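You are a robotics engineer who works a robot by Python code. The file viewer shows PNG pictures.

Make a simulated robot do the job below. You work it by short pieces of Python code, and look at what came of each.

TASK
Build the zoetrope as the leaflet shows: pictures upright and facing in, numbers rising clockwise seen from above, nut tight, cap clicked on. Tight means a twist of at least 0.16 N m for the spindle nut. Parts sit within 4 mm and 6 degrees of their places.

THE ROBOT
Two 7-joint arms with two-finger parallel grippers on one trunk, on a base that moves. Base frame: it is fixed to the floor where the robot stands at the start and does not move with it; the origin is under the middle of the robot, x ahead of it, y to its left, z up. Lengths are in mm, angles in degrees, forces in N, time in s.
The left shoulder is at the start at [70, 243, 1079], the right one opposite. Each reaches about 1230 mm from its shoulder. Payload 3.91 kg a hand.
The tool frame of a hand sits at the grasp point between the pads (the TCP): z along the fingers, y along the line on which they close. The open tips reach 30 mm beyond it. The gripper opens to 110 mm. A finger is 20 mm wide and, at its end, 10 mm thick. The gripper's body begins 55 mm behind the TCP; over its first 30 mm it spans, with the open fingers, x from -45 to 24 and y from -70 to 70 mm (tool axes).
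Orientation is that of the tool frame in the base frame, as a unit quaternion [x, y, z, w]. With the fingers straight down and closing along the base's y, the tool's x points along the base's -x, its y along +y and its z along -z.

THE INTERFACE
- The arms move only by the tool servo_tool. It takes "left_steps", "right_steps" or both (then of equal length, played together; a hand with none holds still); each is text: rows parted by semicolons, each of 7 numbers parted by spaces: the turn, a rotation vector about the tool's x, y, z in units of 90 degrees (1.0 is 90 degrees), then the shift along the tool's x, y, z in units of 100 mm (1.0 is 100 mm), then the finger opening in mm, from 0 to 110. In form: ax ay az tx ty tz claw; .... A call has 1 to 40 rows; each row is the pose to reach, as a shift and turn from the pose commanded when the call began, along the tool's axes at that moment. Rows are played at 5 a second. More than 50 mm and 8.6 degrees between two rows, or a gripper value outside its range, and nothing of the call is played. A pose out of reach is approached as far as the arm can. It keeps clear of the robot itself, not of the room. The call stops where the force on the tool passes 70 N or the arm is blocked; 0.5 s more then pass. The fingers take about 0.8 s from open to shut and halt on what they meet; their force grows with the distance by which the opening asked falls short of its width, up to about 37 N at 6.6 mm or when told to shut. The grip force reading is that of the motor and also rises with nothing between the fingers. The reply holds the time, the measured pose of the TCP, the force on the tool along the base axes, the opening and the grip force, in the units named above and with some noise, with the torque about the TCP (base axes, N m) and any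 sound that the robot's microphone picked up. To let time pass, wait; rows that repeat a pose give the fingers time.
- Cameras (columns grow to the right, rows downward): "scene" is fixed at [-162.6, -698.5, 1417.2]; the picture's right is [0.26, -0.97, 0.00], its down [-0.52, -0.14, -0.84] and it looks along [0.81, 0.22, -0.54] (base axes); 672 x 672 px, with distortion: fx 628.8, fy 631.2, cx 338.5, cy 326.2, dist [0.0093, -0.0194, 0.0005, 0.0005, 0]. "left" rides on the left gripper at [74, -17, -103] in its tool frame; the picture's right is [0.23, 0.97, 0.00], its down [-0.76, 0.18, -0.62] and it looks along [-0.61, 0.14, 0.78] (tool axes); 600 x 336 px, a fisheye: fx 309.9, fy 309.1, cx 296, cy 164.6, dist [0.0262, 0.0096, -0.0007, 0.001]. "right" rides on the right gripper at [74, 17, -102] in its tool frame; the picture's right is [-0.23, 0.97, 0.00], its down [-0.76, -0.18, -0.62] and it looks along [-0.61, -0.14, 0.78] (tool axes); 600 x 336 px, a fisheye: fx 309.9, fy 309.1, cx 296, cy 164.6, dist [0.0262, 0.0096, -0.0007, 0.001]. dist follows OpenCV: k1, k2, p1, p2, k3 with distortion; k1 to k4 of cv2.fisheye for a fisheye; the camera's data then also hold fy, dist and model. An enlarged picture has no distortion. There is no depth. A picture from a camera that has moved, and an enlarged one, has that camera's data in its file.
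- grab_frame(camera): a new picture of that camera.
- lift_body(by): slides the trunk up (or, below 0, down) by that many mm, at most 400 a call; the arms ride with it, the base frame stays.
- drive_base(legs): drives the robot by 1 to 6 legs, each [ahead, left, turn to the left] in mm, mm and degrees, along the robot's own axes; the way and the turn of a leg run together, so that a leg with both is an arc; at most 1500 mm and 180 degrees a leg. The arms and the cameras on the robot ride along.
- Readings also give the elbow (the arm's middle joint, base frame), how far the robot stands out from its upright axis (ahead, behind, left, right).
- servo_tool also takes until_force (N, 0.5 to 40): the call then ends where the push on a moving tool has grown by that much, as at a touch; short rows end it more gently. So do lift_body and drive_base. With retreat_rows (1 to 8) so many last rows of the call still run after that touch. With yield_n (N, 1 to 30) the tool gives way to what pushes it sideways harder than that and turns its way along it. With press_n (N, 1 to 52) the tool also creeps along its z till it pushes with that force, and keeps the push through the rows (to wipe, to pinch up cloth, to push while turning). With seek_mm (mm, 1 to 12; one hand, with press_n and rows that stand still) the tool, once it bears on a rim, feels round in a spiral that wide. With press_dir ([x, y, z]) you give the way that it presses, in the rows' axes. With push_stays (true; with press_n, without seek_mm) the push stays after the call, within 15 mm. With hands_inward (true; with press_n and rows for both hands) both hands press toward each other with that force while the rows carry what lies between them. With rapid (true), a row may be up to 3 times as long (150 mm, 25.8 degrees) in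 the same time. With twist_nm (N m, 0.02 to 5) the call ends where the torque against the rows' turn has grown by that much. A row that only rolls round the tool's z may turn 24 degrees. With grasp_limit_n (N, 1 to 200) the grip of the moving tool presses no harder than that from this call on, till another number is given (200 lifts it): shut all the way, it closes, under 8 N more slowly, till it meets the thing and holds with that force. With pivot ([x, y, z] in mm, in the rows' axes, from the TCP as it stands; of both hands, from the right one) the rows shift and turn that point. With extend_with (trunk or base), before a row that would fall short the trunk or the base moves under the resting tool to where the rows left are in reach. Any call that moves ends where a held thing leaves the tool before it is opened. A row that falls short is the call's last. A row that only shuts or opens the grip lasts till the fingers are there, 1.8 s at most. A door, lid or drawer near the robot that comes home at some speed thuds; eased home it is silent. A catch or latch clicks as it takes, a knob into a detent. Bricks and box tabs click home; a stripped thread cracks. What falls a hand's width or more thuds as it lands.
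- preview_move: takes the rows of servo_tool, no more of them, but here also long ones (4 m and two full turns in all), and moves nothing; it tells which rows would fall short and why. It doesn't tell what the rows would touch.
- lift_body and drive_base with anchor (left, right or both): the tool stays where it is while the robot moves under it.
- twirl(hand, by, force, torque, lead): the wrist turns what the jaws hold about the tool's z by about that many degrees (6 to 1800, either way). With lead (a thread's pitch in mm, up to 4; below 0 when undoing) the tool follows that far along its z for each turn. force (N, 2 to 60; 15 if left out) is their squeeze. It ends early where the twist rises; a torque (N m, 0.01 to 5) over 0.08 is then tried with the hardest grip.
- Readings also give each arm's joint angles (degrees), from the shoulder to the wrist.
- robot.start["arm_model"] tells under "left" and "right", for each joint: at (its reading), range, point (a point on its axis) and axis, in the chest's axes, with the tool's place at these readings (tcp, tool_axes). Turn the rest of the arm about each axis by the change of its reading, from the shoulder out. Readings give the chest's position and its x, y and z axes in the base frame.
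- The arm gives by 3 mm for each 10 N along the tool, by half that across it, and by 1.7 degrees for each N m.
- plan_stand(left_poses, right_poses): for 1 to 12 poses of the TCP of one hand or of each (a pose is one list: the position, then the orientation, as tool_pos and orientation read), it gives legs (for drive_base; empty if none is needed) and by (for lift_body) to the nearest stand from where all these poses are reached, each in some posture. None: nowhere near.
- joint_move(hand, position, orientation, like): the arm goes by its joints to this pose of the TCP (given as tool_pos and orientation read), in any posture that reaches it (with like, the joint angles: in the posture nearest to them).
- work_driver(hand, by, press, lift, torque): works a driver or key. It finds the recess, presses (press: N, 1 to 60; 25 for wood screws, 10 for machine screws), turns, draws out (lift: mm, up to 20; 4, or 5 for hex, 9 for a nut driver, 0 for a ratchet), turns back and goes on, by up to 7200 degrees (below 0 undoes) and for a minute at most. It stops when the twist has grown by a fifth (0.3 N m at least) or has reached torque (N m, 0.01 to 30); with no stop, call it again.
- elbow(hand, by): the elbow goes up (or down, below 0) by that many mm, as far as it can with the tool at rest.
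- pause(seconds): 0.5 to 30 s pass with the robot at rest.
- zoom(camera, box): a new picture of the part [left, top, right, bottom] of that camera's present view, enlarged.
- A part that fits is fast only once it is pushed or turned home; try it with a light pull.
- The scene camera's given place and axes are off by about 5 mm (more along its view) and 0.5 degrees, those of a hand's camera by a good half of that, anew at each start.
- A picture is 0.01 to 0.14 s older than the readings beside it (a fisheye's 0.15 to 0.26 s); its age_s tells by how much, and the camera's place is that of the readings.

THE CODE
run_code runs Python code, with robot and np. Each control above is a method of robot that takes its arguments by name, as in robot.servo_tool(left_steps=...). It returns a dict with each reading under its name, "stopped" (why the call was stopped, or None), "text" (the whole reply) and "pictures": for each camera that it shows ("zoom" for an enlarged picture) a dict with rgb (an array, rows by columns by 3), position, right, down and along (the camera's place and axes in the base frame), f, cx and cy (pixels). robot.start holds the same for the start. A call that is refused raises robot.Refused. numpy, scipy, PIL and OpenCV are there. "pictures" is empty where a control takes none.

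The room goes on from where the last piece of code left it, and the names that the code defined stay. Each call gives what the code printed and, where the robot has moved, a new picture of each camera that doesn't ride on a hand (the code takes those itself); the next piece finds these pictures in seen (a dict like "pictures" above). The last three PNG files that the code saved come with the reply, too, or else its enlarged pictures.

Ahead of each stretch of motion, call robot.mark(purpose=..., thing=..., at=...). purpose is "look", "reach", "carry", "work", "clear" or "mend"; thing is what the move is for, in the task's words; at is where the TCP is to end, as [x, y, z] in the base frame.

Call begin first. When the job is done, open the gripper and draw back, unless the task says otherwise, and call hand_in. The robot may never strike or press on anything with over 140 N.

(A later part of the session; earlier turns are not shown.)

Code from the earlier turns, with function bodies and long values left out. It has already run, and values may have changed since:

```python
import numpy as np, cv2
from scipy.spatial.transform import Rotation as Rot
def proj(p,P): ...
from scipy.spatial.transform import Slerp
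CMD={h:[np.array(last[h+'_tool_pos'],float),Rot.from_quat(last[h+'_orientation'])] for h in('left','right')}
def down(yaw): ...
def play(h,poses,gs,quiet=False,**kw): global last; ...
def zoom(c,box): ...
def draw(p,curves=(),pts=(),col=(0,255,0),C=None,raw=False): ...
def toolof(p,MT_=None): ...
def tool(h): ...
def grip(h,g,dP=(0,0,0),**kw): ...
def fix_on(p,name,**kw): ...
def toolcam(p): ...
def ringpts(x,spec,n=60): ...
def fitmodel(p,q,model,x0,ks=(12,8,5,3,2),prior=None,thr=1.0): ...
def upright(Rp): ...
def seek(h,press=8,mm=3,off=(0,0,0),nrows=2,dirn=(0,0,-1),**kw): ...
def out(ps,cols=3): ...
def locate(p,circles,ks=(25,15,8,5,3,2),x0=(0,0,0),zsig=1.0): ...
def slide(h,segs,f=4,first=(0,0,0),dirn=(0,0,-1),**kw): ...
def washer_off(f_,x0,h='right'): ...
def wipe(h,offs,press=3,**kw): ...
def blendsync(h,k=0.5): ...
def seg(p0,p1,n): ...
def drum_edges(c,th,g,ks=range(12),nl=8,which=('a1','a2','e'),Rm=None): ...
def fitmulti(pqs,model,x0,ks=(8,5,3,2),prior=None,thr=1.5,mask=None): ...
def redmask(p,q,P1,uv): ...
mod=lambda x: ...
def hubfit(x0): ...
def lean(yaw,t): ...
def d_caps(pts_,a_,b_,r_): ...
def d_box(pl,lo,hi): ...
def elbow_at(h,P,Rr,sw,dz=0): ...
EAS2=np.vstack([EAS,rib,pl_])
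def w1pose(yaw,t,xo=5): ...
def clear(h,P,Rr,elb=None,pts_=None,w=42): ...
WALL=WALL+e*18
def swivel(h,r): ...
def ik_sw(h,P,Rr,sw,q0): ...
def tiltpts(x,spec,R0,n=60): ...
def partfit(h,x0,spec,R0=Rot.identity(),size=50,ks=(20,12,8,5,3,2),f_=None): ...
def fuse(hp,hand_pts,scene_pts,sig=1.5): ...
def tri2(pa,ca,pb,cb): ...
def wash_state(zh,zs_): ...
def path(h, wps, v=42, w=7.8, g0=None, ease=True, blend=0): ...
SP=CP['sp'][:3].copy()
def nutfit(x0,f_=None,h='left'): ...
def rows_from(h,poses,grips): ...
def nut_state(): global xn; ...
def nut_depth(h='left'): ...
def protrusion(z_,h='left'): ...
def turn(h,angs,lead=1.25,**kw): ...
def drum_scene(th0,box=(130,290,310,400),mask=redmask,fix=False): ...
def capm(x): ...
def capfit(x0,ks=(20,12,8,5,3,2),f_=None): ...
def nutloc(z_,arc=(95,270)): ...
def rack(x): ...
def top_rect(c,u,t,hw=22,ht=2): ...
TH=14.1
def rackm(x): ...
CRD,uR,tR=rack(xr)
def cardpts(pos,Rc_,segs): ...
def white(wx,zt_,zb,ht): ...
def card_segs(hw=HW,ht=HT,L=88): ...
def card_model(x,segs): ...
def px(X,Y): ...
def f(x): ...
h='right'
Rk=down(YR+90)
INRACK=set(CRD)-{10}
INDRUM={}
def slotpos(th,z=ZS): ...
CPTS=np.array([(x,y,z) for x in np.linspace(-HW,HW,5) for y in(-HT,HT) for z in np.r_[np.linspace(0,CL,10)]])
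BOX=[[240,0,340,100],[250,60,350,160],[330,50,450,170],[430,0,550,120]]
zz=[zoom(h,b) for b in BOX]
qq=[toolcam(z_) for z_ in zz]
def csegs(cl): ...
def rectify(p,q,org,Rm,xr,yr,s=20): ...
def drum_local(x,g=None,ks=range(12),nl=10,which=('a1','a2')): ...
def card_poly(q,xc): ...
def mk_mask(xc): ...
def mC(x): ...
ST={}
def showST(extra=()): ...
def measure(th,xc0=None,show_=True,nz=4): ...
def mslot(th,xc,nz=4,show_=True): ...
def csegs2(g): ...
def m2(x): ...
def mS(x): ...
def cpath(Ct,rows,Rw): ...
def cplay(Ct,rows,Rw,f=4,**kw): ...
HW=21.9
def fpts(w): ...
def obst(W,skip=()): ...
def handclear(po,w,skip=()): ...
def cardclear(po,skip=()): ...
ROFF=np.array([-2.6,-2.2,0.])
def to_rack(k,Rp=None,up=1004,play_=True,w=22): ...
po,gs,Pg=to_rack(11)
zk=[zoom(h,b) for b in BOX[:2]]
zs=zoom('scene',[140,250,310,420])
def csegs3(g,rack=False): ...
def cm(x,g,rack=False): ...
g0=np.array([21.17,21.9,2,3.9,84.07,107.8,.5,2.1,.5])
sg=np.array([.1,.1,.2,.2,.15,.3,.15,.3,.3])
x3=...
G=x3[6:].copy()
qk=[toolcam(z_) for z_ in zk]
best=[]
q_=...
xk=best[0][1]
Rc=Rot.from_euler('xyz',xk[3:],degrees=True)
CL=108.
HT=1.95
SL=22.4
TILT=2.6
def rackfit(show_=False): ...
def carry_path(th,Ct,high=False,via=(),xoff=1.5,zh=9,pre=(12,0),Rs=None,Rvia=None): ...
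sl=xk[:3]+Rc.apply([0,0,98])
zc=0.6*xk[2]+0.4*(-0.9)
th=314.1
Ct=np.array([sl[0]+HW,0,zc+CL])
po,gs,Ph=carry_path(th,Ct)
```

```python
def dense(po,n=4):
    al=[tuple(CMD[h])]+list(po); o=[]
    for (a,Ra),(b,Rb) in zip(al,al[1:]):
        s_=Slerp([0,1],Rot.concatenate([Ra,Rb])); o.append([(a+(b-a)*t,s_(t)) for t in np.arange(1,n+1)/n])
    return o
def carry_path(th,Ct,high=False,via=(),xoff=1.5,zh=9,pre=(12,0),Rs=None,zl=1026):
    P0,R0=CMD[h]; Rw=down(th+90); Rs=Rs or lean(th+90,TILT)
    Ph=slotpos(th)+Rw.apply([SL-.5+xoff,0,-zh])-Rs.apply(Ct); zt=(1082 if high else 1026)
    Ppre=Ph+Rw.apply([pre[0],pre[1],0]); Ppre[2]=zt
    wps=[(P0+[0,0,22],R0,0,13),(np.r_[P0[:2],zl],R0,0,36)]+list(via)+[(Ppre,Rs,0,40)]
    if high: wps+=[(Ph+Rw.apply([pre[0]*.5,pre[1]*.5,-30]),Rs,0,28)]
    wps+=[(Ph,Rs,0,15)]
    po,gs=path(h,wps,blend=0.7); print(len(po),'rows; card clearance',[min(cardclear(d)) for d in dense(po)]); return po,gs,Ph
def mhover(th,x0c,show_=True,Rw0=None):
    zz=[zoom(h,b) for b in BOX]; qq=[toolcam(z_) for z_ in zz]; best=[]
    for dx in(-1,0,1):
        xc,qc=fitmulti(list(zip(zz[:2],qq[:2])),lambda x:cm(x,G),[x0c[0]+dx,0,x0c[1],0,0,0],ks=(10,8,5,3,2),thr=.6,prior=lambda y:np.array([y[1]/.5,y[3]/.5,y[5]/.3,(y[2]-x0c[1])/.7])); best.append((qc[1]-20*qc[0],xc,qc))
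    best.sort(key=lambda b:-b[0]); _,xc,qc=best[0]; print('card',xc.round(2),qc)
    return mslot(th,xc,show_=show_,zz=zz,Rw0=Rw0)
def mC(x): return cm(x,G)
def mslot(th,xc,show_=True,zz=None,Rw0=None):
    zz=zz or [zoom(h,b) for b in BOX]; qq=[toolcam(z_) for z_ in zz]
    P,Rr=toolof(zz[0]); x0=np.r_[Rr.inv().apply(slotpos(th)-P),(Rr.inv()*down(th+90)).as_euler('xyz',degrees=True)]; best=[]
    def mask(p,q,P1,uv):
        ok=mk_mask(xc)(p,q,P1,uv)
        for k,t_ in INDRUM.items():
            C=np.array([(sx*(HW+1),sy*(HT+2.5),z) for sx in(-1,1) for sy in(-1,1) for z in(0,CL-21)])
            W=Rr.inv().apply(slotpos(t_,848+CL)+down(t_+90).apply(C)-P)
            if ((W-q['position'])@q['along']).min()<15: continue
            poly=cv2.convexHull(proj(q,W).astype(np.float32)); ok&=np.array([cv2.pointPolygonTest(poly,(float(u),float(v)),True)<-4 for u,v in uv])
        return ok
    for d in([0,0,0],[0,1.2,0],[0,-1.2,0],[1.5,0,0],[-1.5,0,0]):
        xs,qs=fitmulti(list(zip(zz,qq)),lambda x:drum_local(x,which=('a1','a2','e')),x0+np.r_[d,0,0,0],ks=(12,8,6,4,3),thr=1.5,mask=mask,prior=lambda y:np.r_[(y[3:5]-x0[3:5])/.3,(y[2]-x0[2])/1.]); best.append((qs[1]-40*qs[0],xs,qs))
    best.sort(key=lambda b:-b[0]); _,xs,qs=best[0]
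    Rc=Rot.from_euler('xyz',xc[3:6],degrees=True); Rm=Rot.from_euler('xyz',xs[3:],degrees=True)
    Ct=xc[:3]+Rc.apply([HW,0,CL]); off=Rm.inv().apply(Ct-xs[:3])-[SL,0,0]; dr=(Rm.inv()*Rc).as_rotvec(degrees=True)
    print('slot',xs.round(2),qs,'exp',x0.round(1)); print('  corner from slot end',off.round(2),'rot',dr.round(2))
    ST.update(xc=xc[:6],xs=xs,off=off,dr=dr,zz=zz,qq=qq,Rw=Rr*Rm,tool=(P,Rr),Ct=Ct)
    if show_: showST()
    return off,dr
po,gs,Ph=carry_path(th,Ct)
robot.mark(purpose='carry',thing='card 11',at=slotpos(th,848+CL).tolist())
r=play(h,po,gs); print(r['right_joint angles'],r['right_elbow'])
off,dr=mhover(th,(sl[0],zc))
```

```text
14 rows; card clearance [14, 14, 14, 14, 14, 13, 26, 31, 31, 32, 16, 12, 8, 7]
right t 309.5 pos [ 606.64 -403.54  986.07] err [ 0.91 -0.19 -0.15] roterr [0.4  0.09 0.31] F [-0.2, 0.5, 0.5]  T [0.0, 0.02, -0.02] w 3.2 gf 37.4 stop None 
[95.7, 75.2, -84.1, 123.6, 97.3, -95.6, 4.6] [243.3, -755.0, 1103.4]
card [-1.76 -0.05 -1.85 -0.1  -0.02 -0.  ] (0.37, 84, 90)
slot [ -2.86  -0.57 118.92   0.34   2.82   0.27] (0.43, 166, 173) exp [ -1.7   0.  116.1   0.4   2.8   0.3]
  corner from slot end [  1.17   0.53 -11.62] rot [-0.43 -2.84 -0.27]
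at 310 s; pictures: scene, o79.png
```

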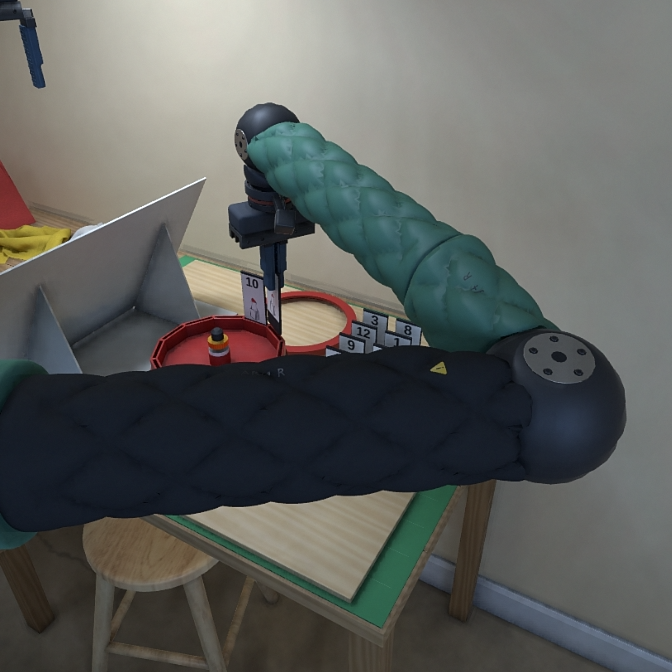

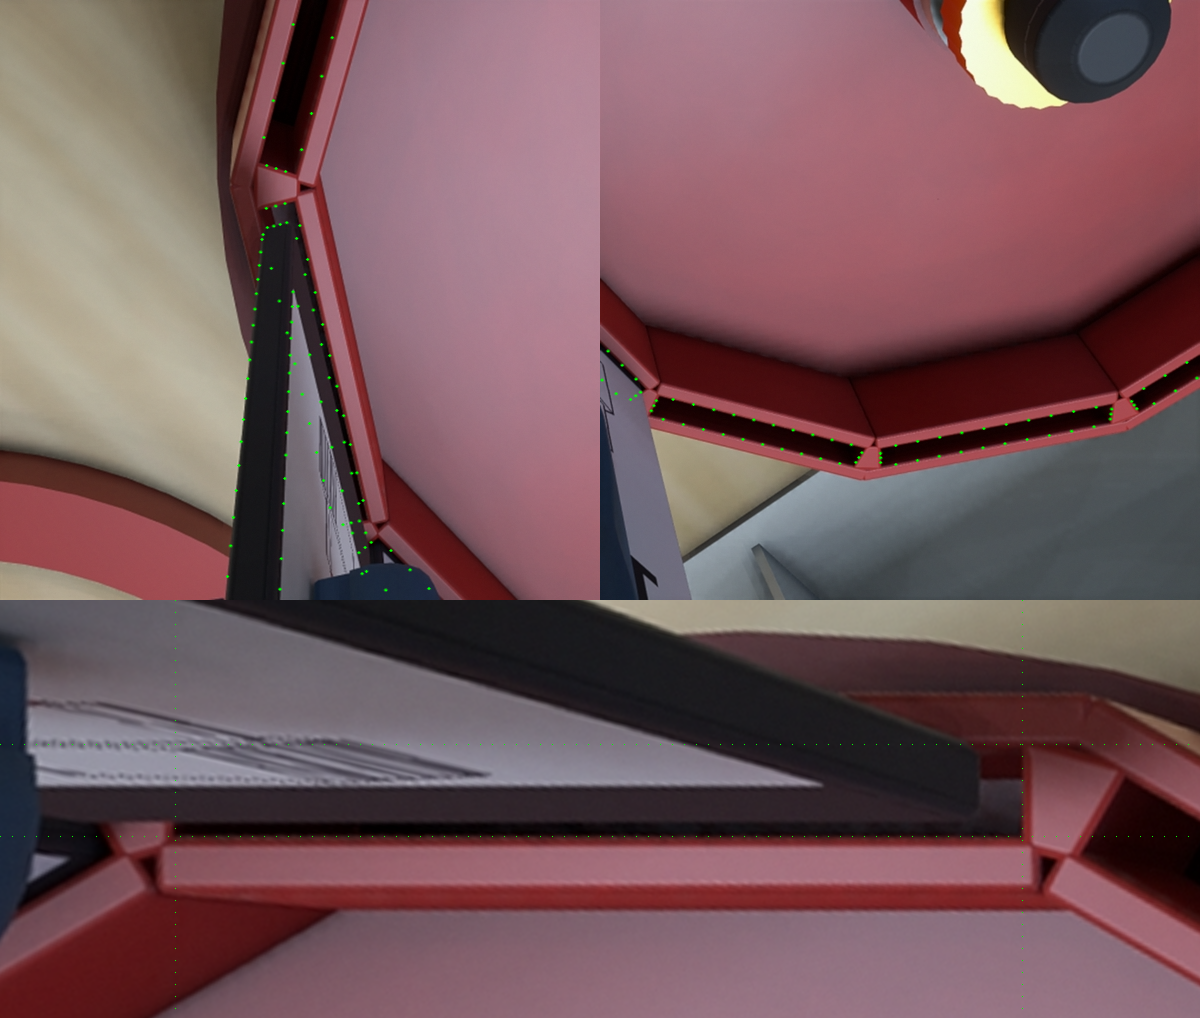

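```python
def dip(off,gap=1.3,depth=2.0,ky=1.0):
    dx=-gap-off[0]; dy=-off[1]*ky; H=-off[2]
    zs_=[z_ for z_ in(2.,5.5,9.,12.5,16) if z_<H-2.8]+[H-1.5,H-.2,H+1]+list(np.arange(H+2,H+depth+.01,1.))
    rows=[(dx*min(1,(z_+1)/(H-1.5)),dy*min(1,(z_+1)/(H-1.5)),z_,0) for z_ in zs_]
    return cplay(ST['Ct'],rows,ST['Rw'],f=3)
r=dip(off); off,dr=mslot(th,ST['xc'])
```

```text
went 12.6 of 13.6 right t 311.4 pos [ 607.44 -403.26  974.81] err [-0.42 -1.25  1.2 ] roterr [0.48 0.12 0.26] F [-0.5, 0.7, -0.1]  T [-0.01, -0.02, -0.01] w 3.2 gf 36.8 stop stopped in row 6 (right hand): the force 
slot [ -1.24  -0.04 104.53   0.36   2.97   0.5 ] (0.42, 142, 147) exp [ -1.4   0.3 104.8   0.4   2.9   0.3]
  corner from slot end [-1.16  0.01  2.74] rot [-0.45 -2.99 -0.5 ]
at 311 s; pictures: scene, o80.png
```

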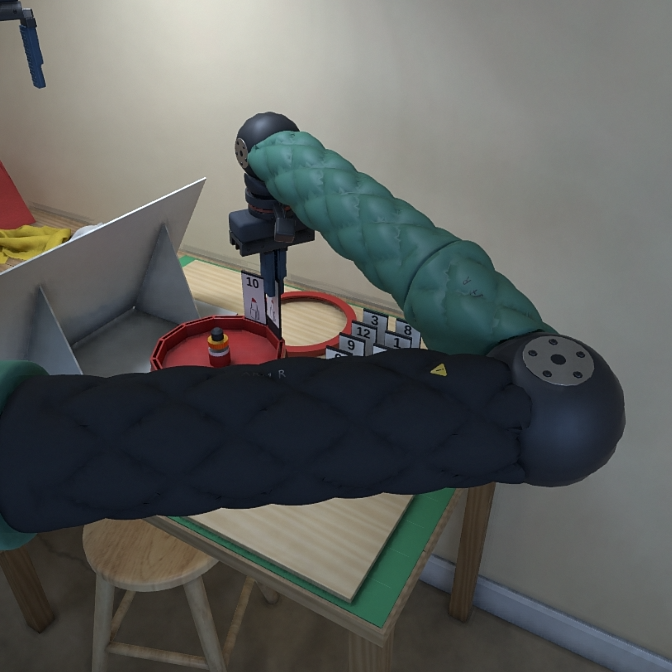

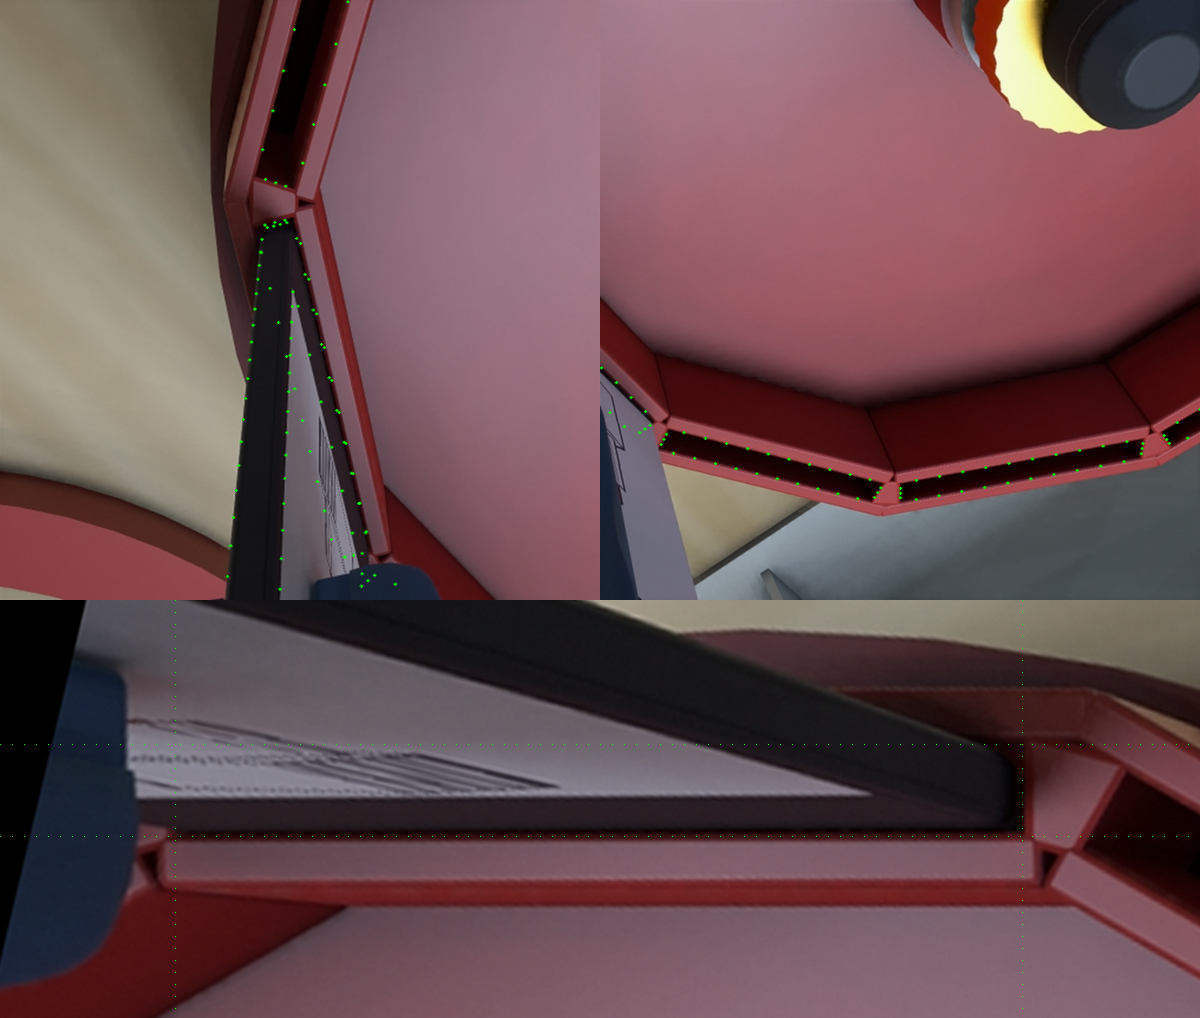

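```python
def home(off,dr,over=.7):
    gap=-off[0]; t=dr[1]; d0=off[2]; a=gap+over; b=gap-.3; dy=-off[1]*.7
    lift=-.4 if d0>1.9 else 0
    rows=[(a*.55,dy*.5,lift,0),(a,dy,lift+.3,0)]
    z_=lift+.3
    while d0+z_<3.8: z_+=1.1; rows.append((a,dy,z_,0))
    for dd,k in((6,.25),(8.5,.55),(11.5,.85),(15,1),(18,1)):
        rows.append((a+(b-a)*min(1,k*1.3),dy,dd-d0,t*k))
    rows+=[(b,dy,dd-d0,t) for dd in np.arange(19.6,27,1.3)]
    r=cplay(ST['Ct'],rows,ST['Rw'],f=4); print('depth %.1f'%(d0+r['went'])); r['depth']=d0+r['went']; return r
r=home(off,dr)
z1=zoom(h,BOX[0]); out([z1],1)
```

```text
went 20.5 of 24.3 right t 314.9 pos [ 612.02 -399.33  953.09] err [ 0.83 -0.58  0.02] roterr [0.14 0.04 0.24] F [-0.9, 0.4, 0.7]  T [0.01, 0.02, -0.03] w 3.2 gf 37.0 stop stopped in row 15 (right hand): the forc 
depth 23.2
at 315 s; pictures: scene, o81.png
```

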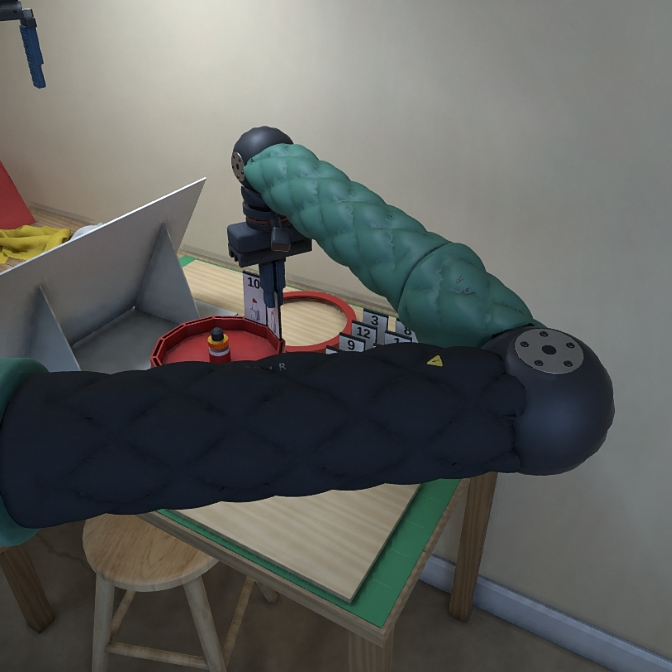

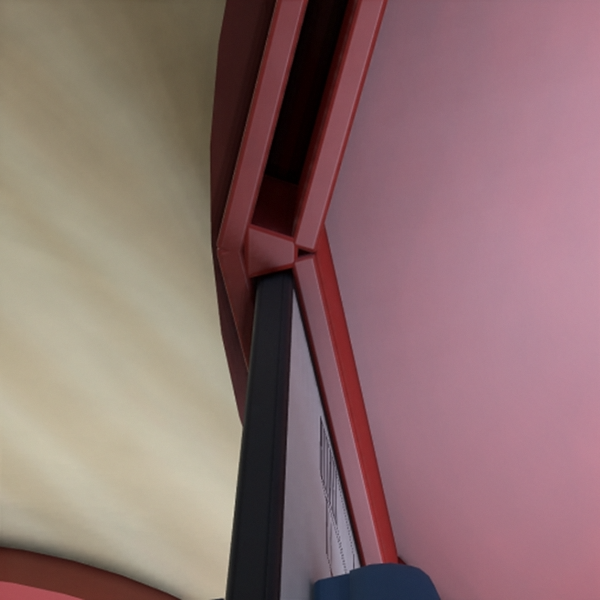

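```python
def drumpts():
    o=[np.zeros((0,3))]
    for k,t_ in INDRUM.items(): o.append(slotpos(t_,848+CL)+down(t_+90).apply([(x,0,z) for x in np.linspace(-HW,HW,7) for z in(0,20,40)]))
    return np.vstack(o)
def bodyclear(po):
    pts=np.vstack([EAS2,WALL,drumpts()]); o=[]
    for P,Rr in po:
        c=clear(h,P,Rr,None,pts_=pts,w=22); o.append(min(c['body'],c['cam'],c['wrist']))
    return o
def next_card(prev,k,th,Rp=None,via=(),up=1006,dry=False):
    INDRUM[prev]=th
    Rp=Rp or Rk; P0,R0=CMD[h]; Pg=CRD[k]+ROFF+[0,0,0.8]; w=22
    wps=[(np.r_[P0[:2],up],R0,w,22)]+list(via)+[(np.r_[Pg[:2],948],Rp,w,46),(Pg,Rp,w,20)]
    po,gs=path(h,wps,blend=0.7)
    hc=[min(handclear(d,w)) for d in dense(po)]; bc=bodyclear(po); print(len(po),'rows; fingers',hc,'body',bc)
    if dry or min(hc)<5 or min(bc)<9: print('not played'); return None
    robot.mark(purpose='clear',thing=f'card {prev}',at=np.r_[P0[:2],up].tolist())
    play(h,[(P0,R0)],[w],quiet=True)
    robot.mark(purpose='reach',thing=f'card {k}',at=Pg.tolist())
    r=play(h,po,gs); print(r['right_joint angles'],r['right_elbow']); return r
r=next_card(11,12,314.1)
if r:
    xk,sl=rackfit(); xd,zd=drum_scene(TH); zs=zoom('scene',[140,250,310,420]); out(ST['rack_im']+[zs],3)
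```

```text
11 rows; fingers [8, 8, 6, 8, 9, 37, 34, 17, 7, 7, 7] body [59, 79, 97, 93, 78, 65, 69, 66, 60, 59, 59]
right t 318.7 pos [ 646.74 -532.37  886.34] err [0.08 0.65 0.07] roterr [ 0.41 -0.19  0.19] F [0.1, 0.2, 1.3]  T [0.03, -0.02, 0.0] w 21.9 gf 0.1 stop None 
[86.7, 80.0, -86.2, 112.7, 89.6, -90.3, -42.8] [198.9, -767.9, 1077.1]
rack card [-1.87 -2.21  0.5  -1.66  0.34 -0.08] (0.28, 87, 87) z0 0.8 at slot [-1.28  0.63 98.46]
drum [ 547.43 -332.05   14.55] (0.36, 236, 237)
at 319 s; pictures: scene, o82.png
```

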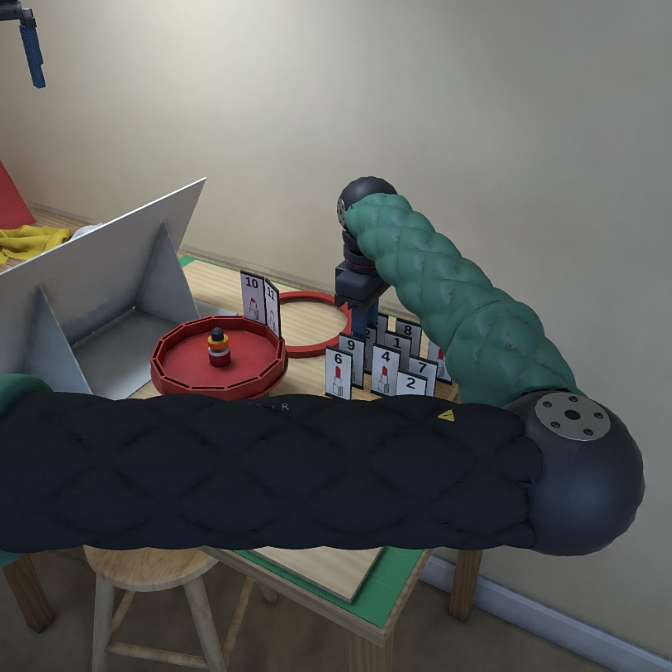

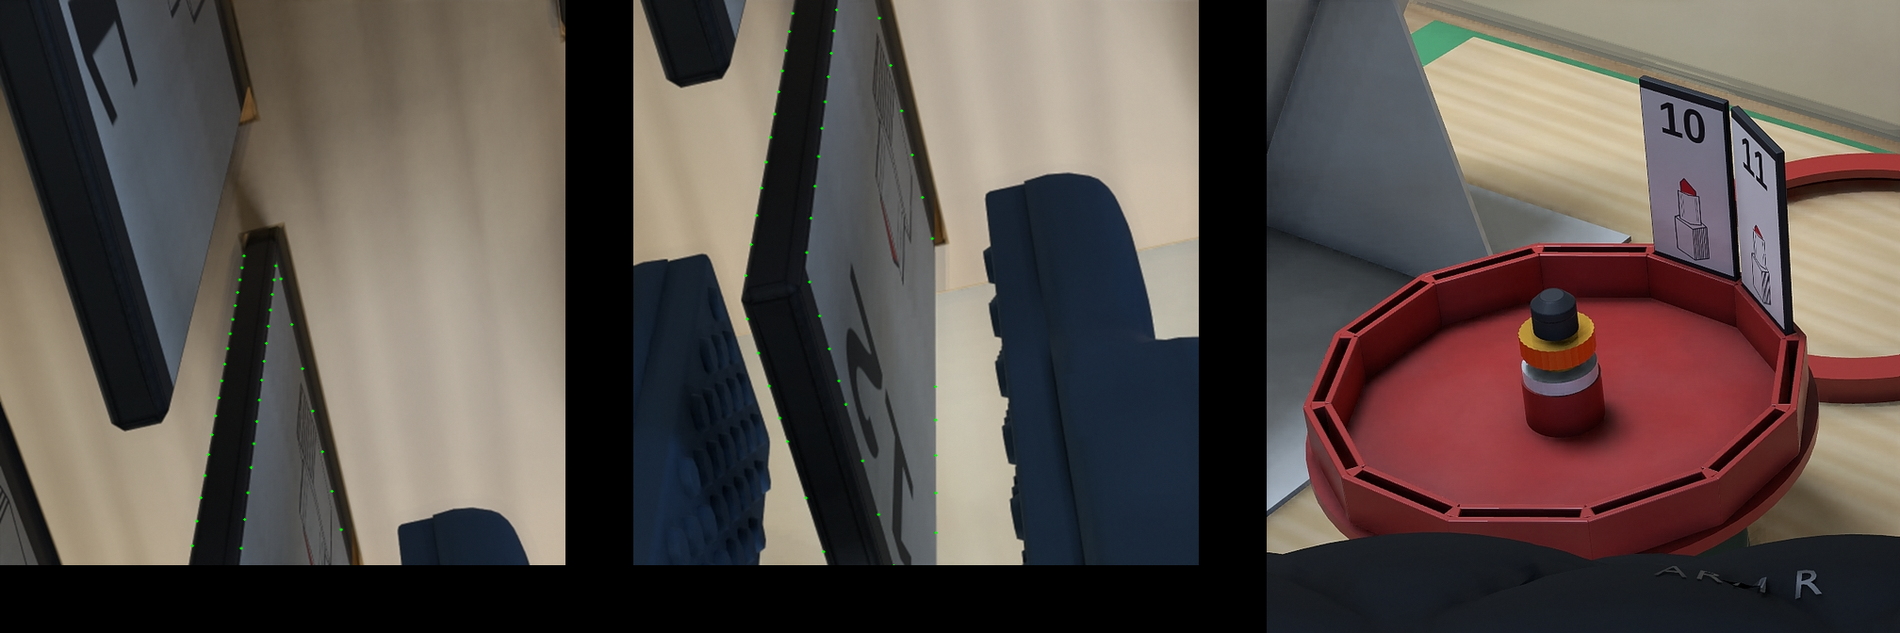

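```python
OFFS={k:330-30*i for i,k in enumerate([10,11,12,1,2,3,4,5,6,7,8,9])}
def setTH(t):
    global TH; TH=float(t)
    for k in INDRUM: INDRUM[k]=TH+OFFS[k]
def take(k,xk,sl,dry=False,minc=4,**kw):
    global th,zc
    th=TH+OFFS[k]; z0=tool(h)[0][2]-885.5; zc=.7*xk[2]+.3*z0
    dy=sl[1] if abs(sl[1])>.9 else 0; dx=sl[0] if abs(sl[0])>2.5 else 0
    dP=CMD[h][1].apply([dx,dy,0]); Ct=np.array([sl[0]-dx+HW,0,zc+CL]); ST['x0c']=(sl[0]-dx,zc)
    keep=list(CMD[h]); CMD[h]=[CMD[h][0]+dP,CMD[h][1]]; INRACK.discard(k)
    po,gs,Ph=carry_path(th,Ct,**kw); cc=min(min(cardclear(d)) for d in dense(po)); hc=handclear(po,4); bc=bodyclear(po); print('fingers',hc,'body',bc)
    CMD[h]=keep; pv=robot.preview_move(right_steps=rows_from(h,po,gs))['text']; print(pv[:400])
    if dry or cc<minc or min(bc)<9 or min(hc)<5 or 'every row' not in pv: INRACK.add(k); print('not played'); return None
    robot.mark(purpose='reach',thing=f'card {k}',at=(CMD[h][0]+dP).tolist())
    r=grip(h,0,dP)
    if not 2<r['right_width']<4.5: print('bad grip'); return None
    robot.mark(purpose='carry',thing=f'card {k}',at=slotpos(th,848+CL).tolist())
    r=play(h,po,gs); print(r['right_joint angles'],r['right_elbow']); return r
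setTH(xd[2])
r=take(12,xk,sl)
if r: off,dr=mhover(th,ST['x0c'])
```

```text
17 rows; card clearance [14, 14, 14, 14, 14, 18, 34, 31, 31, 32, 31, 21, 17, 16, 12, 8, 7]
fingers [17, 22, 27, 54, 87, 109, 99, 84, 71, 60, 52, 49, 50, 46, 34, 25, 22] body [59, 59, 65, 86, 115, 133, 130, 127, 126, 126, 126, 126, 127, 121, 107, 94, 89]
every row is in reach
right t 319.2 pos [ 647.25 -532.8   885.86] err [ 0.59  0.21 -0.42] roterr [ 0.48 -0.09  0.11] F [-0.9, 0.0, -0.2] [-0.88, 0.39, -0.16] T [0.0, 0.11, -0.01] w 3.3 gf 37.0 stop None 
right t 323.1 pos [ 563.92 -423.43  987.23] err [ 0.81 -0.72 -1.39] roterr [-0.09  0.17  0.15] F [-0.1, 0.2, -0.8]  T [0.03, -0.01, -0.01] w 3.3 gf 36.7 stop None 
[95.2, 80.0, -82.4, 128.2, 96.9, -97.2, 34.0] [196.7, -770.5, 1096.1]
card [-1.89 -0.23  0.57 -0.18  0.9   0.24] (0.36, 90, 90)
slot [ -2.74   0.12 118.12  -0.09   2.5    0.1 ] (0.38, 139, 144) exp [ -2.2   1.  117.2  -0.    2.4   0.2]
  corner from slot end [ 2.45  0.06 -8.84] rot [-0.09 -1.6   0.14]
at 323 s; pictures: scene, o83.png
```

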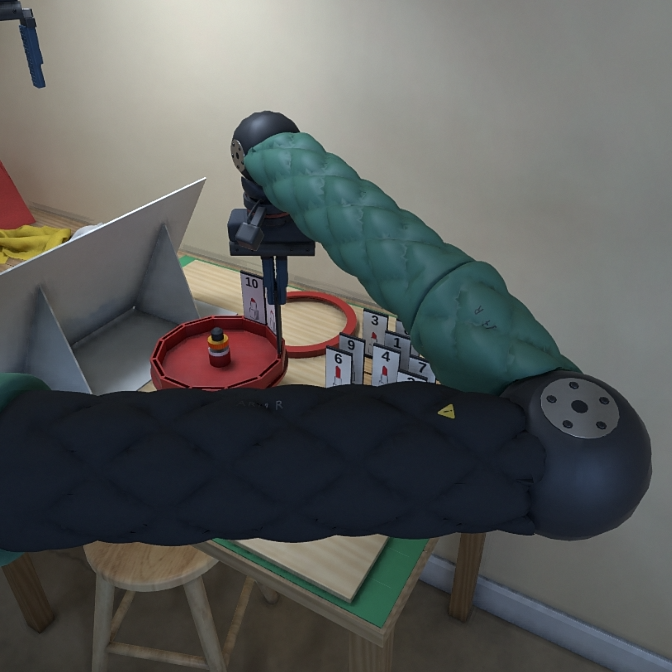

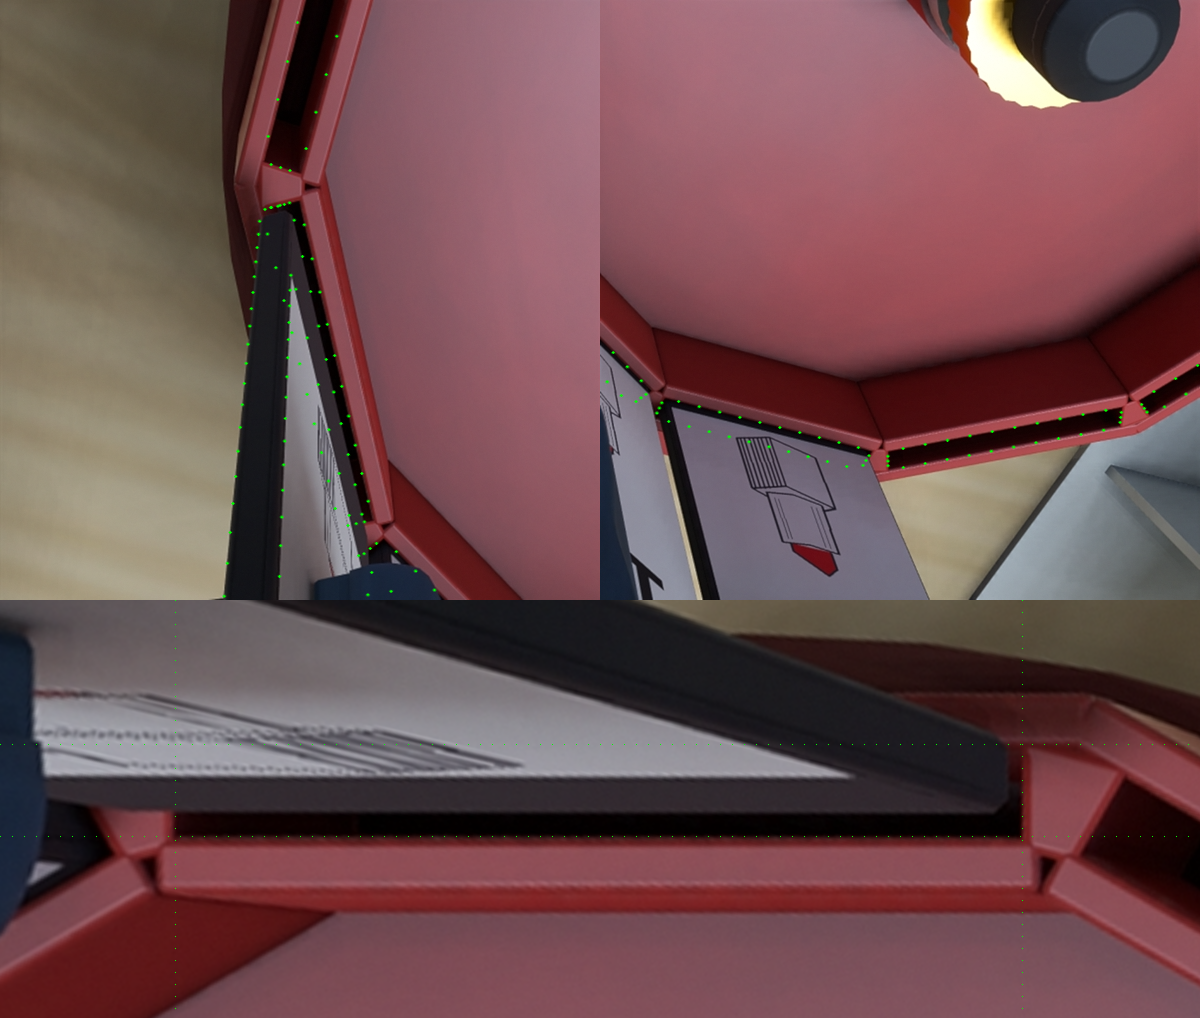

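```python
def mhover(th,x0c,show_=True,ry=None):
    ry=xk[4] if ry is None else ry
    zz=[zoom(h,b) for b in BOX]; qq=[toolcam(z_) for z_ in zz]; best=[]
    def cm1(x):
        A,B=cm(x,G); return A[:-4],B[:-4]
    for dx in(-1,0,1):
        xc,qc=fitmulti(list(zip(zz[:2],qq[:2])),cm1,[x0c[0]+dx-1.7*ry,0,x0c[1],0,ry,0],ks=(10,8,5,3,2),thr=.6,prior=lambda y:np.array([y[1]/.5,y[3]/.5,y[5]/.3,(y[2]-x0c[1])/.5,(y[4]-ry)/.2])); best.append((qc[1]-20*qc[0],xc,qc))
    best.sort(key=lambda b:-b[0]); _,xc,qc=best[0]; print('card',xc.round(2),qc)
    return mslot(th,xc,show_=show_,zz=zz)
off,dr=mhover(th,ST['x0c'])
```

```text
card [-1.71 -0.14  0.27 -0.14  0.62  0.09] (0.3, 85, 87)
slot [ -2.75   0.11 118.15  -0.1    2.49   0.09] (0.38, 139, 143) exp [ -2.2   1.  117.2  -0.    2.4   0.2]
  corner from slot end [ 2.12  0.02 -9.07] rot [-0.04 -1.87 -0.01]
at 323 s; pictures: o84.png
```

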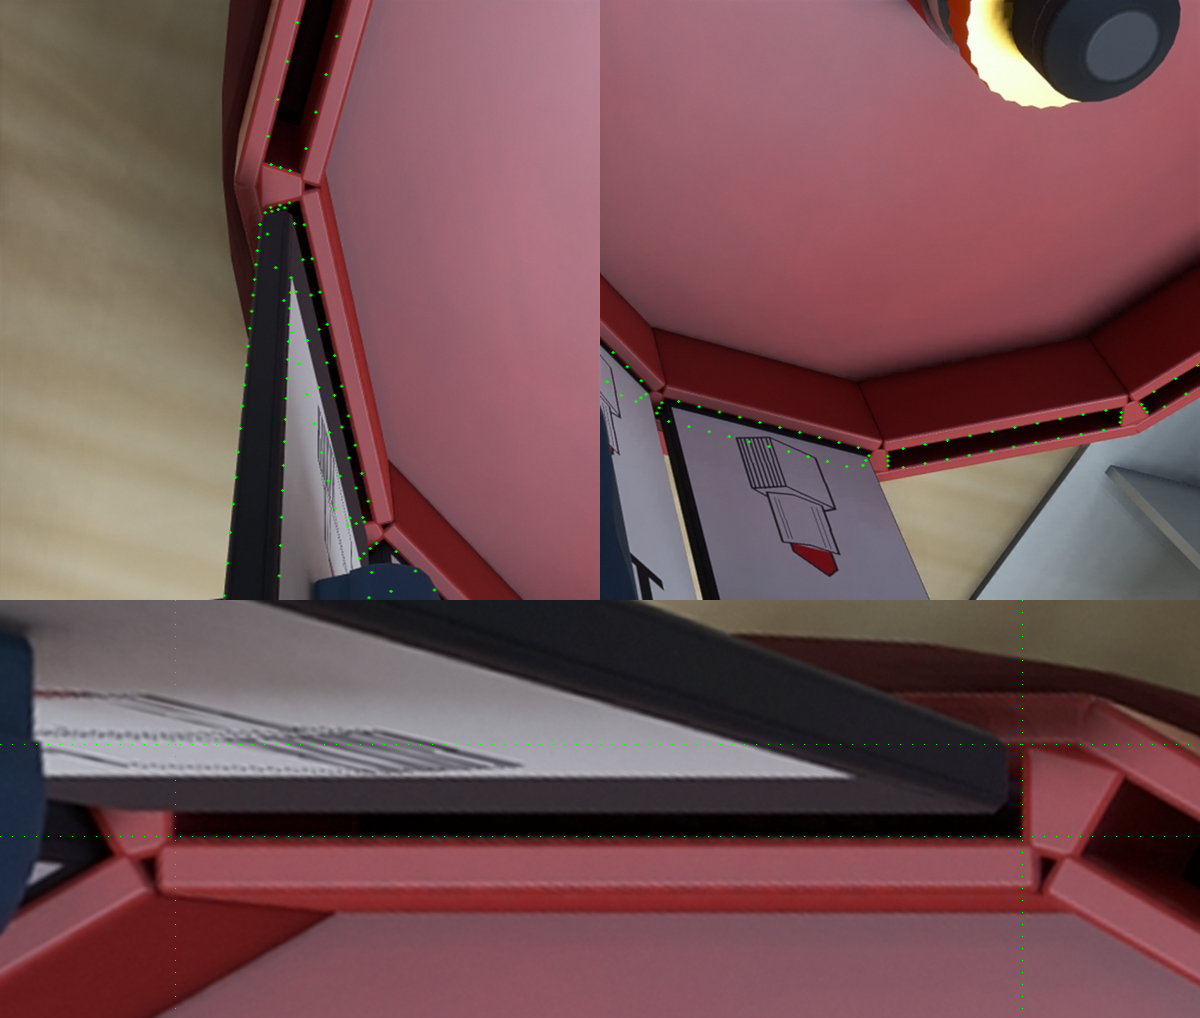

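```python
r=dip(off+[-.2,-.15,0],depth=1.5); off,dr=mslot(th,ST['xc'])
```

```text
went 8.8 of 10.1 right t 324.4 pos [ 567.1  -422.49  978.89] err [ 0.92 -0.72  0.33] roterr [-0.08  0.07  0.23] F [-0.1, -0.3, 0.1]  T [0.01, -0.03, 0.0] w 3.3 gf 36.6 stop  
slot [ -0.12  -0.71 108.48  -0.45   2.59   0.3 ] (0.39, 118, 122) exp [  0.9   0.8 108.7  -0.    2.5   0.2]
  corner from slot end [-0.92  0.76  0.52] rot [ 0.32 -1.97 -0.22]
at 325 s; pictures: scene, o85.png
```

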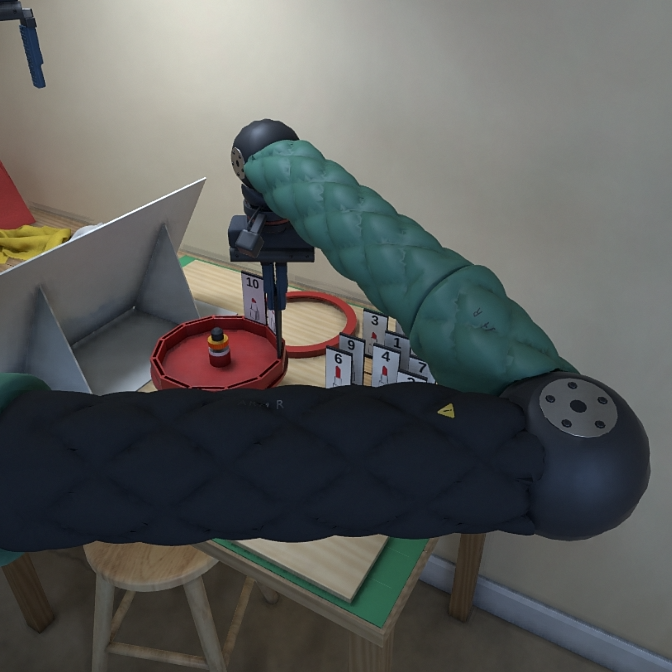

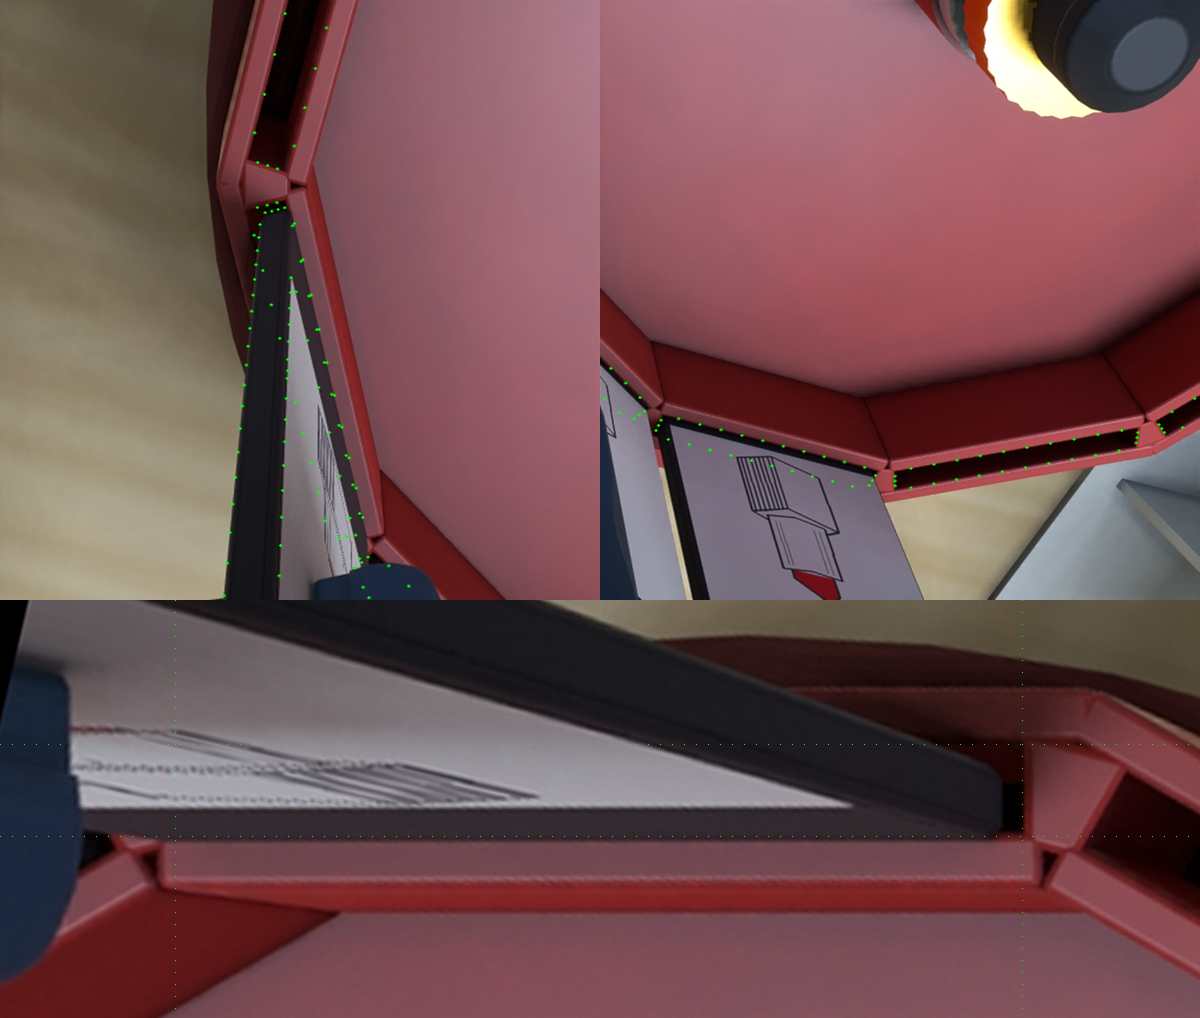

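```python
def nudge(off,k=1.0,db=.35,down_=1.4,gap=None):
    dy=-off[1]*k-np.sign(off[1])*db; dx=0 if gap is None else -gap-off[0]
    rows=[(dx*.6,dy*.6,0,0),(dx,dy,.2,0),(dx,dy,down_*.6,0),(dx,dy,down_,0)]
    return cplay(ST['Ct'],rows,ST['Rw'],f=3.5)
r=nudge(off); off,dr=mslot(th,ST['xc'])
```

```text
went 1.0 of 1.4 right t 325.5 pos [ 567.89 -423.33  976.72] err [ 1.44 -0.5  -0.42] roterr [0.01 0.19 0.17] F [0.3, 0.2, 0.6]  T [0.0, 0.03, 0.0] w 3.3 gf 36.8 stop  
slot [  0.4    0.47 107.98  -0.33   2.81   0.31] (0.42, 130, 136) exp [  1.3   1.7 106.6   0.1   2.4   0.2]
  corner from slot end [-1.47 -0.43  1.07] rot [ 0.2  -2.19 -0.23]
at 326 s; pictures: scene, o86.png
```

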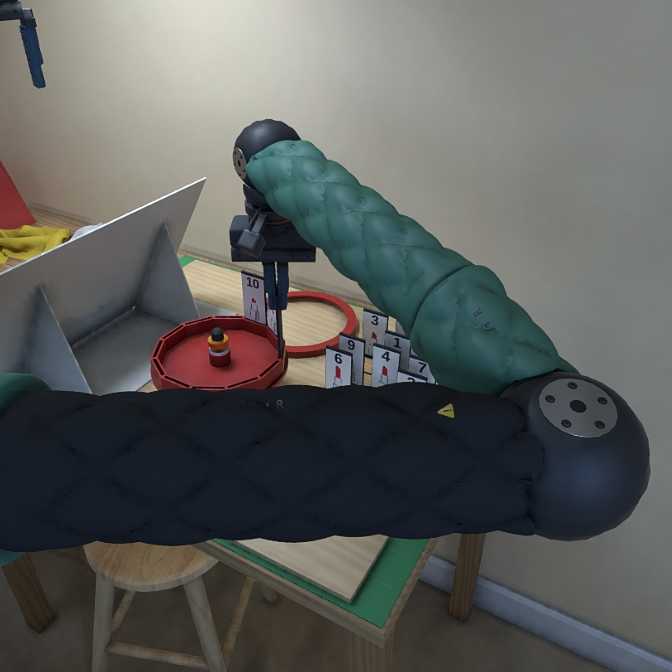

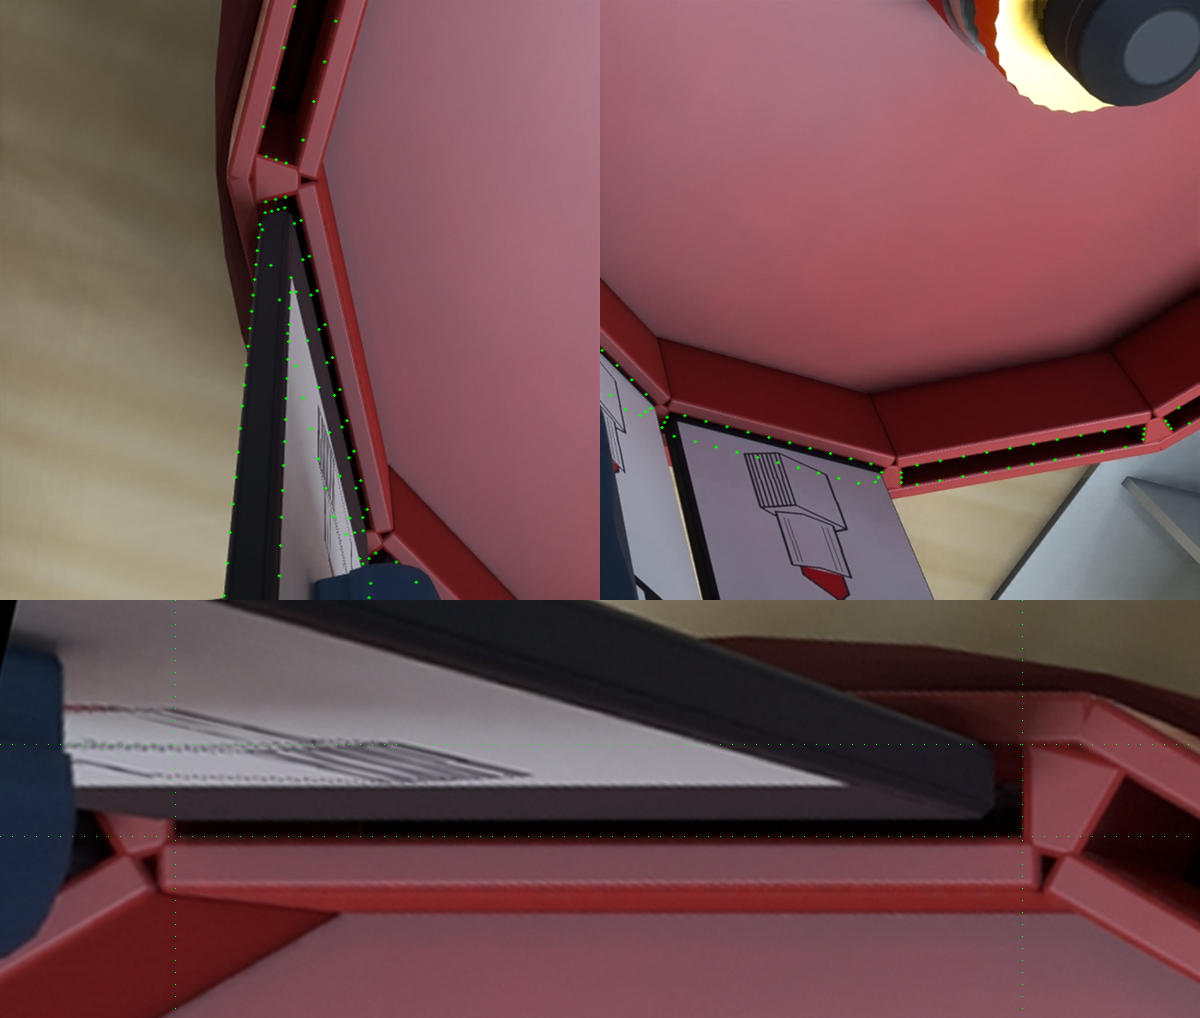

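```python
def home(off,dr,over=.6,ky=.9):
    gap=-off[0]; t=dr[1]; d0=off[2]; a=gap+over; b=gap-.3; dy=-off[1]*ky
    dfull=min(2.3,-np.radians(t)*2*HW+.4); rows=[]; z_=0
    if d0<dfull-.5:
        z_=dfull-d0; rows+=[(0,dy,z_*.4,0),(0,dy,z_,0)]
    elif d0>dfull-.2: z_=-.3
    rows+=[(a*.55,dy*(1 if rows else .5),z_,0),(a,dy,z_+.2,0)]; z_+=.2
    while d0+z_<3.6: z_+=1.1; rows.append((a,dy,z_,0))
    for dd,k in((6,.25),(8.5,.55),(11.5,.85),(15,1),(18,1)):
        rows.append((a+(b-a)*min(1,k*1.3),dy,dd-d0,t*k))
    rows+=[(b,dy,dd-d0,t) for dd in np.arange(19.6,27,1.3)]
    r=cplay(ST['Ct'],rows,ST['Rw'],f=4); print('depth %.1f'%(d0+r['went'])); r['depth']=d0+r['went']; return r
r=home(off,dr)
z1=zoom(h,BOX[0]); out([z1],1)
```

```text
went 23.7 of 25.7 right t 329.7 pos [ 569.41 -421.56  953.1 ] err [ 0.37  0.02 -0.33] roterr [0.29 0.06 0.05] F [1.2, -0.8, 0.9]  T [-0.03, -0.04, -0.03] w 3.3 gf 36.8 stop stopped in row 17 (right hand): the forc 
depth 24.8
at 330 s; pictures: scene, o87.png
```

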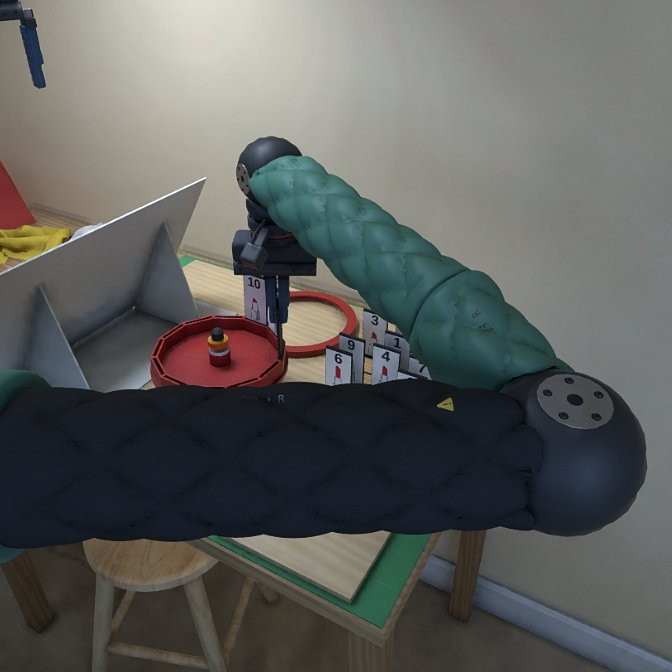

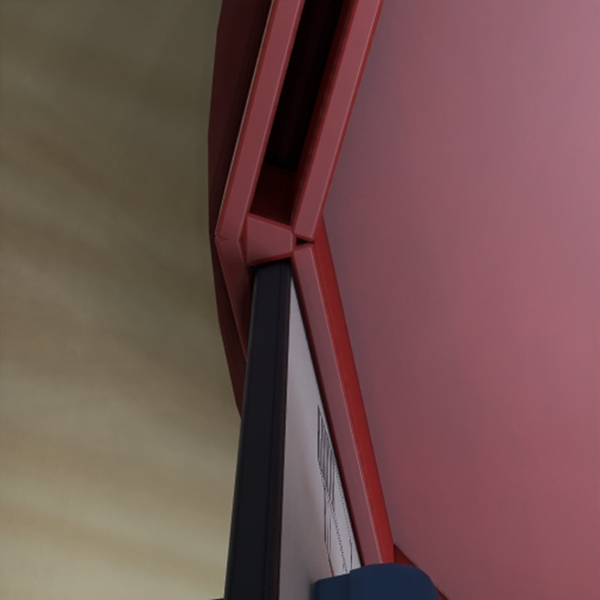

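```python
def look_rack():
    global xk,sl,xd
    xk,sl=rackfit(); xd,zd=drum_scene(TH); zs=zoom('scene',[140,250,310,420]); out(ST['rack_im']+[zs],3)
r=next_card(12,1,th)
if r: look_rack()
```

```text
15 rows; fingers [8, 8, 7, 13, 11, 21, 43, 55, 48, 41, 32, 17, 7, 7, 7] body [59, 79, 97, 99, 92, 84, 77, 74, 80, 93, 109, 109, 105, 105, 105]
right t 333.8 pos [ 633.43 -589.06  884.41] err [ 1.48 -0.05 -1.86] roterr [0.29 0.11 0.08] F [-0.8, 0.8, -0.4]  T [-0.02, 0.03, 0.0] w 21.9 gf 0.1 stop None 
[87.6, 83.9, -87.5, 110.6, 89.9, -90.1, -48.7] [163.1, -776.4, 1082.0]
rack card [-0.53 -2.62  1.27 -1.38  0.08  0.09] (0.29, 90, 90) z0 -1.1 at slot [-0.4  -0.26 99.24]
drum [ 548.4  -332.13   14.15] (0.68, 133, 198)
at 334 s; pictures: scene, o88.png
```

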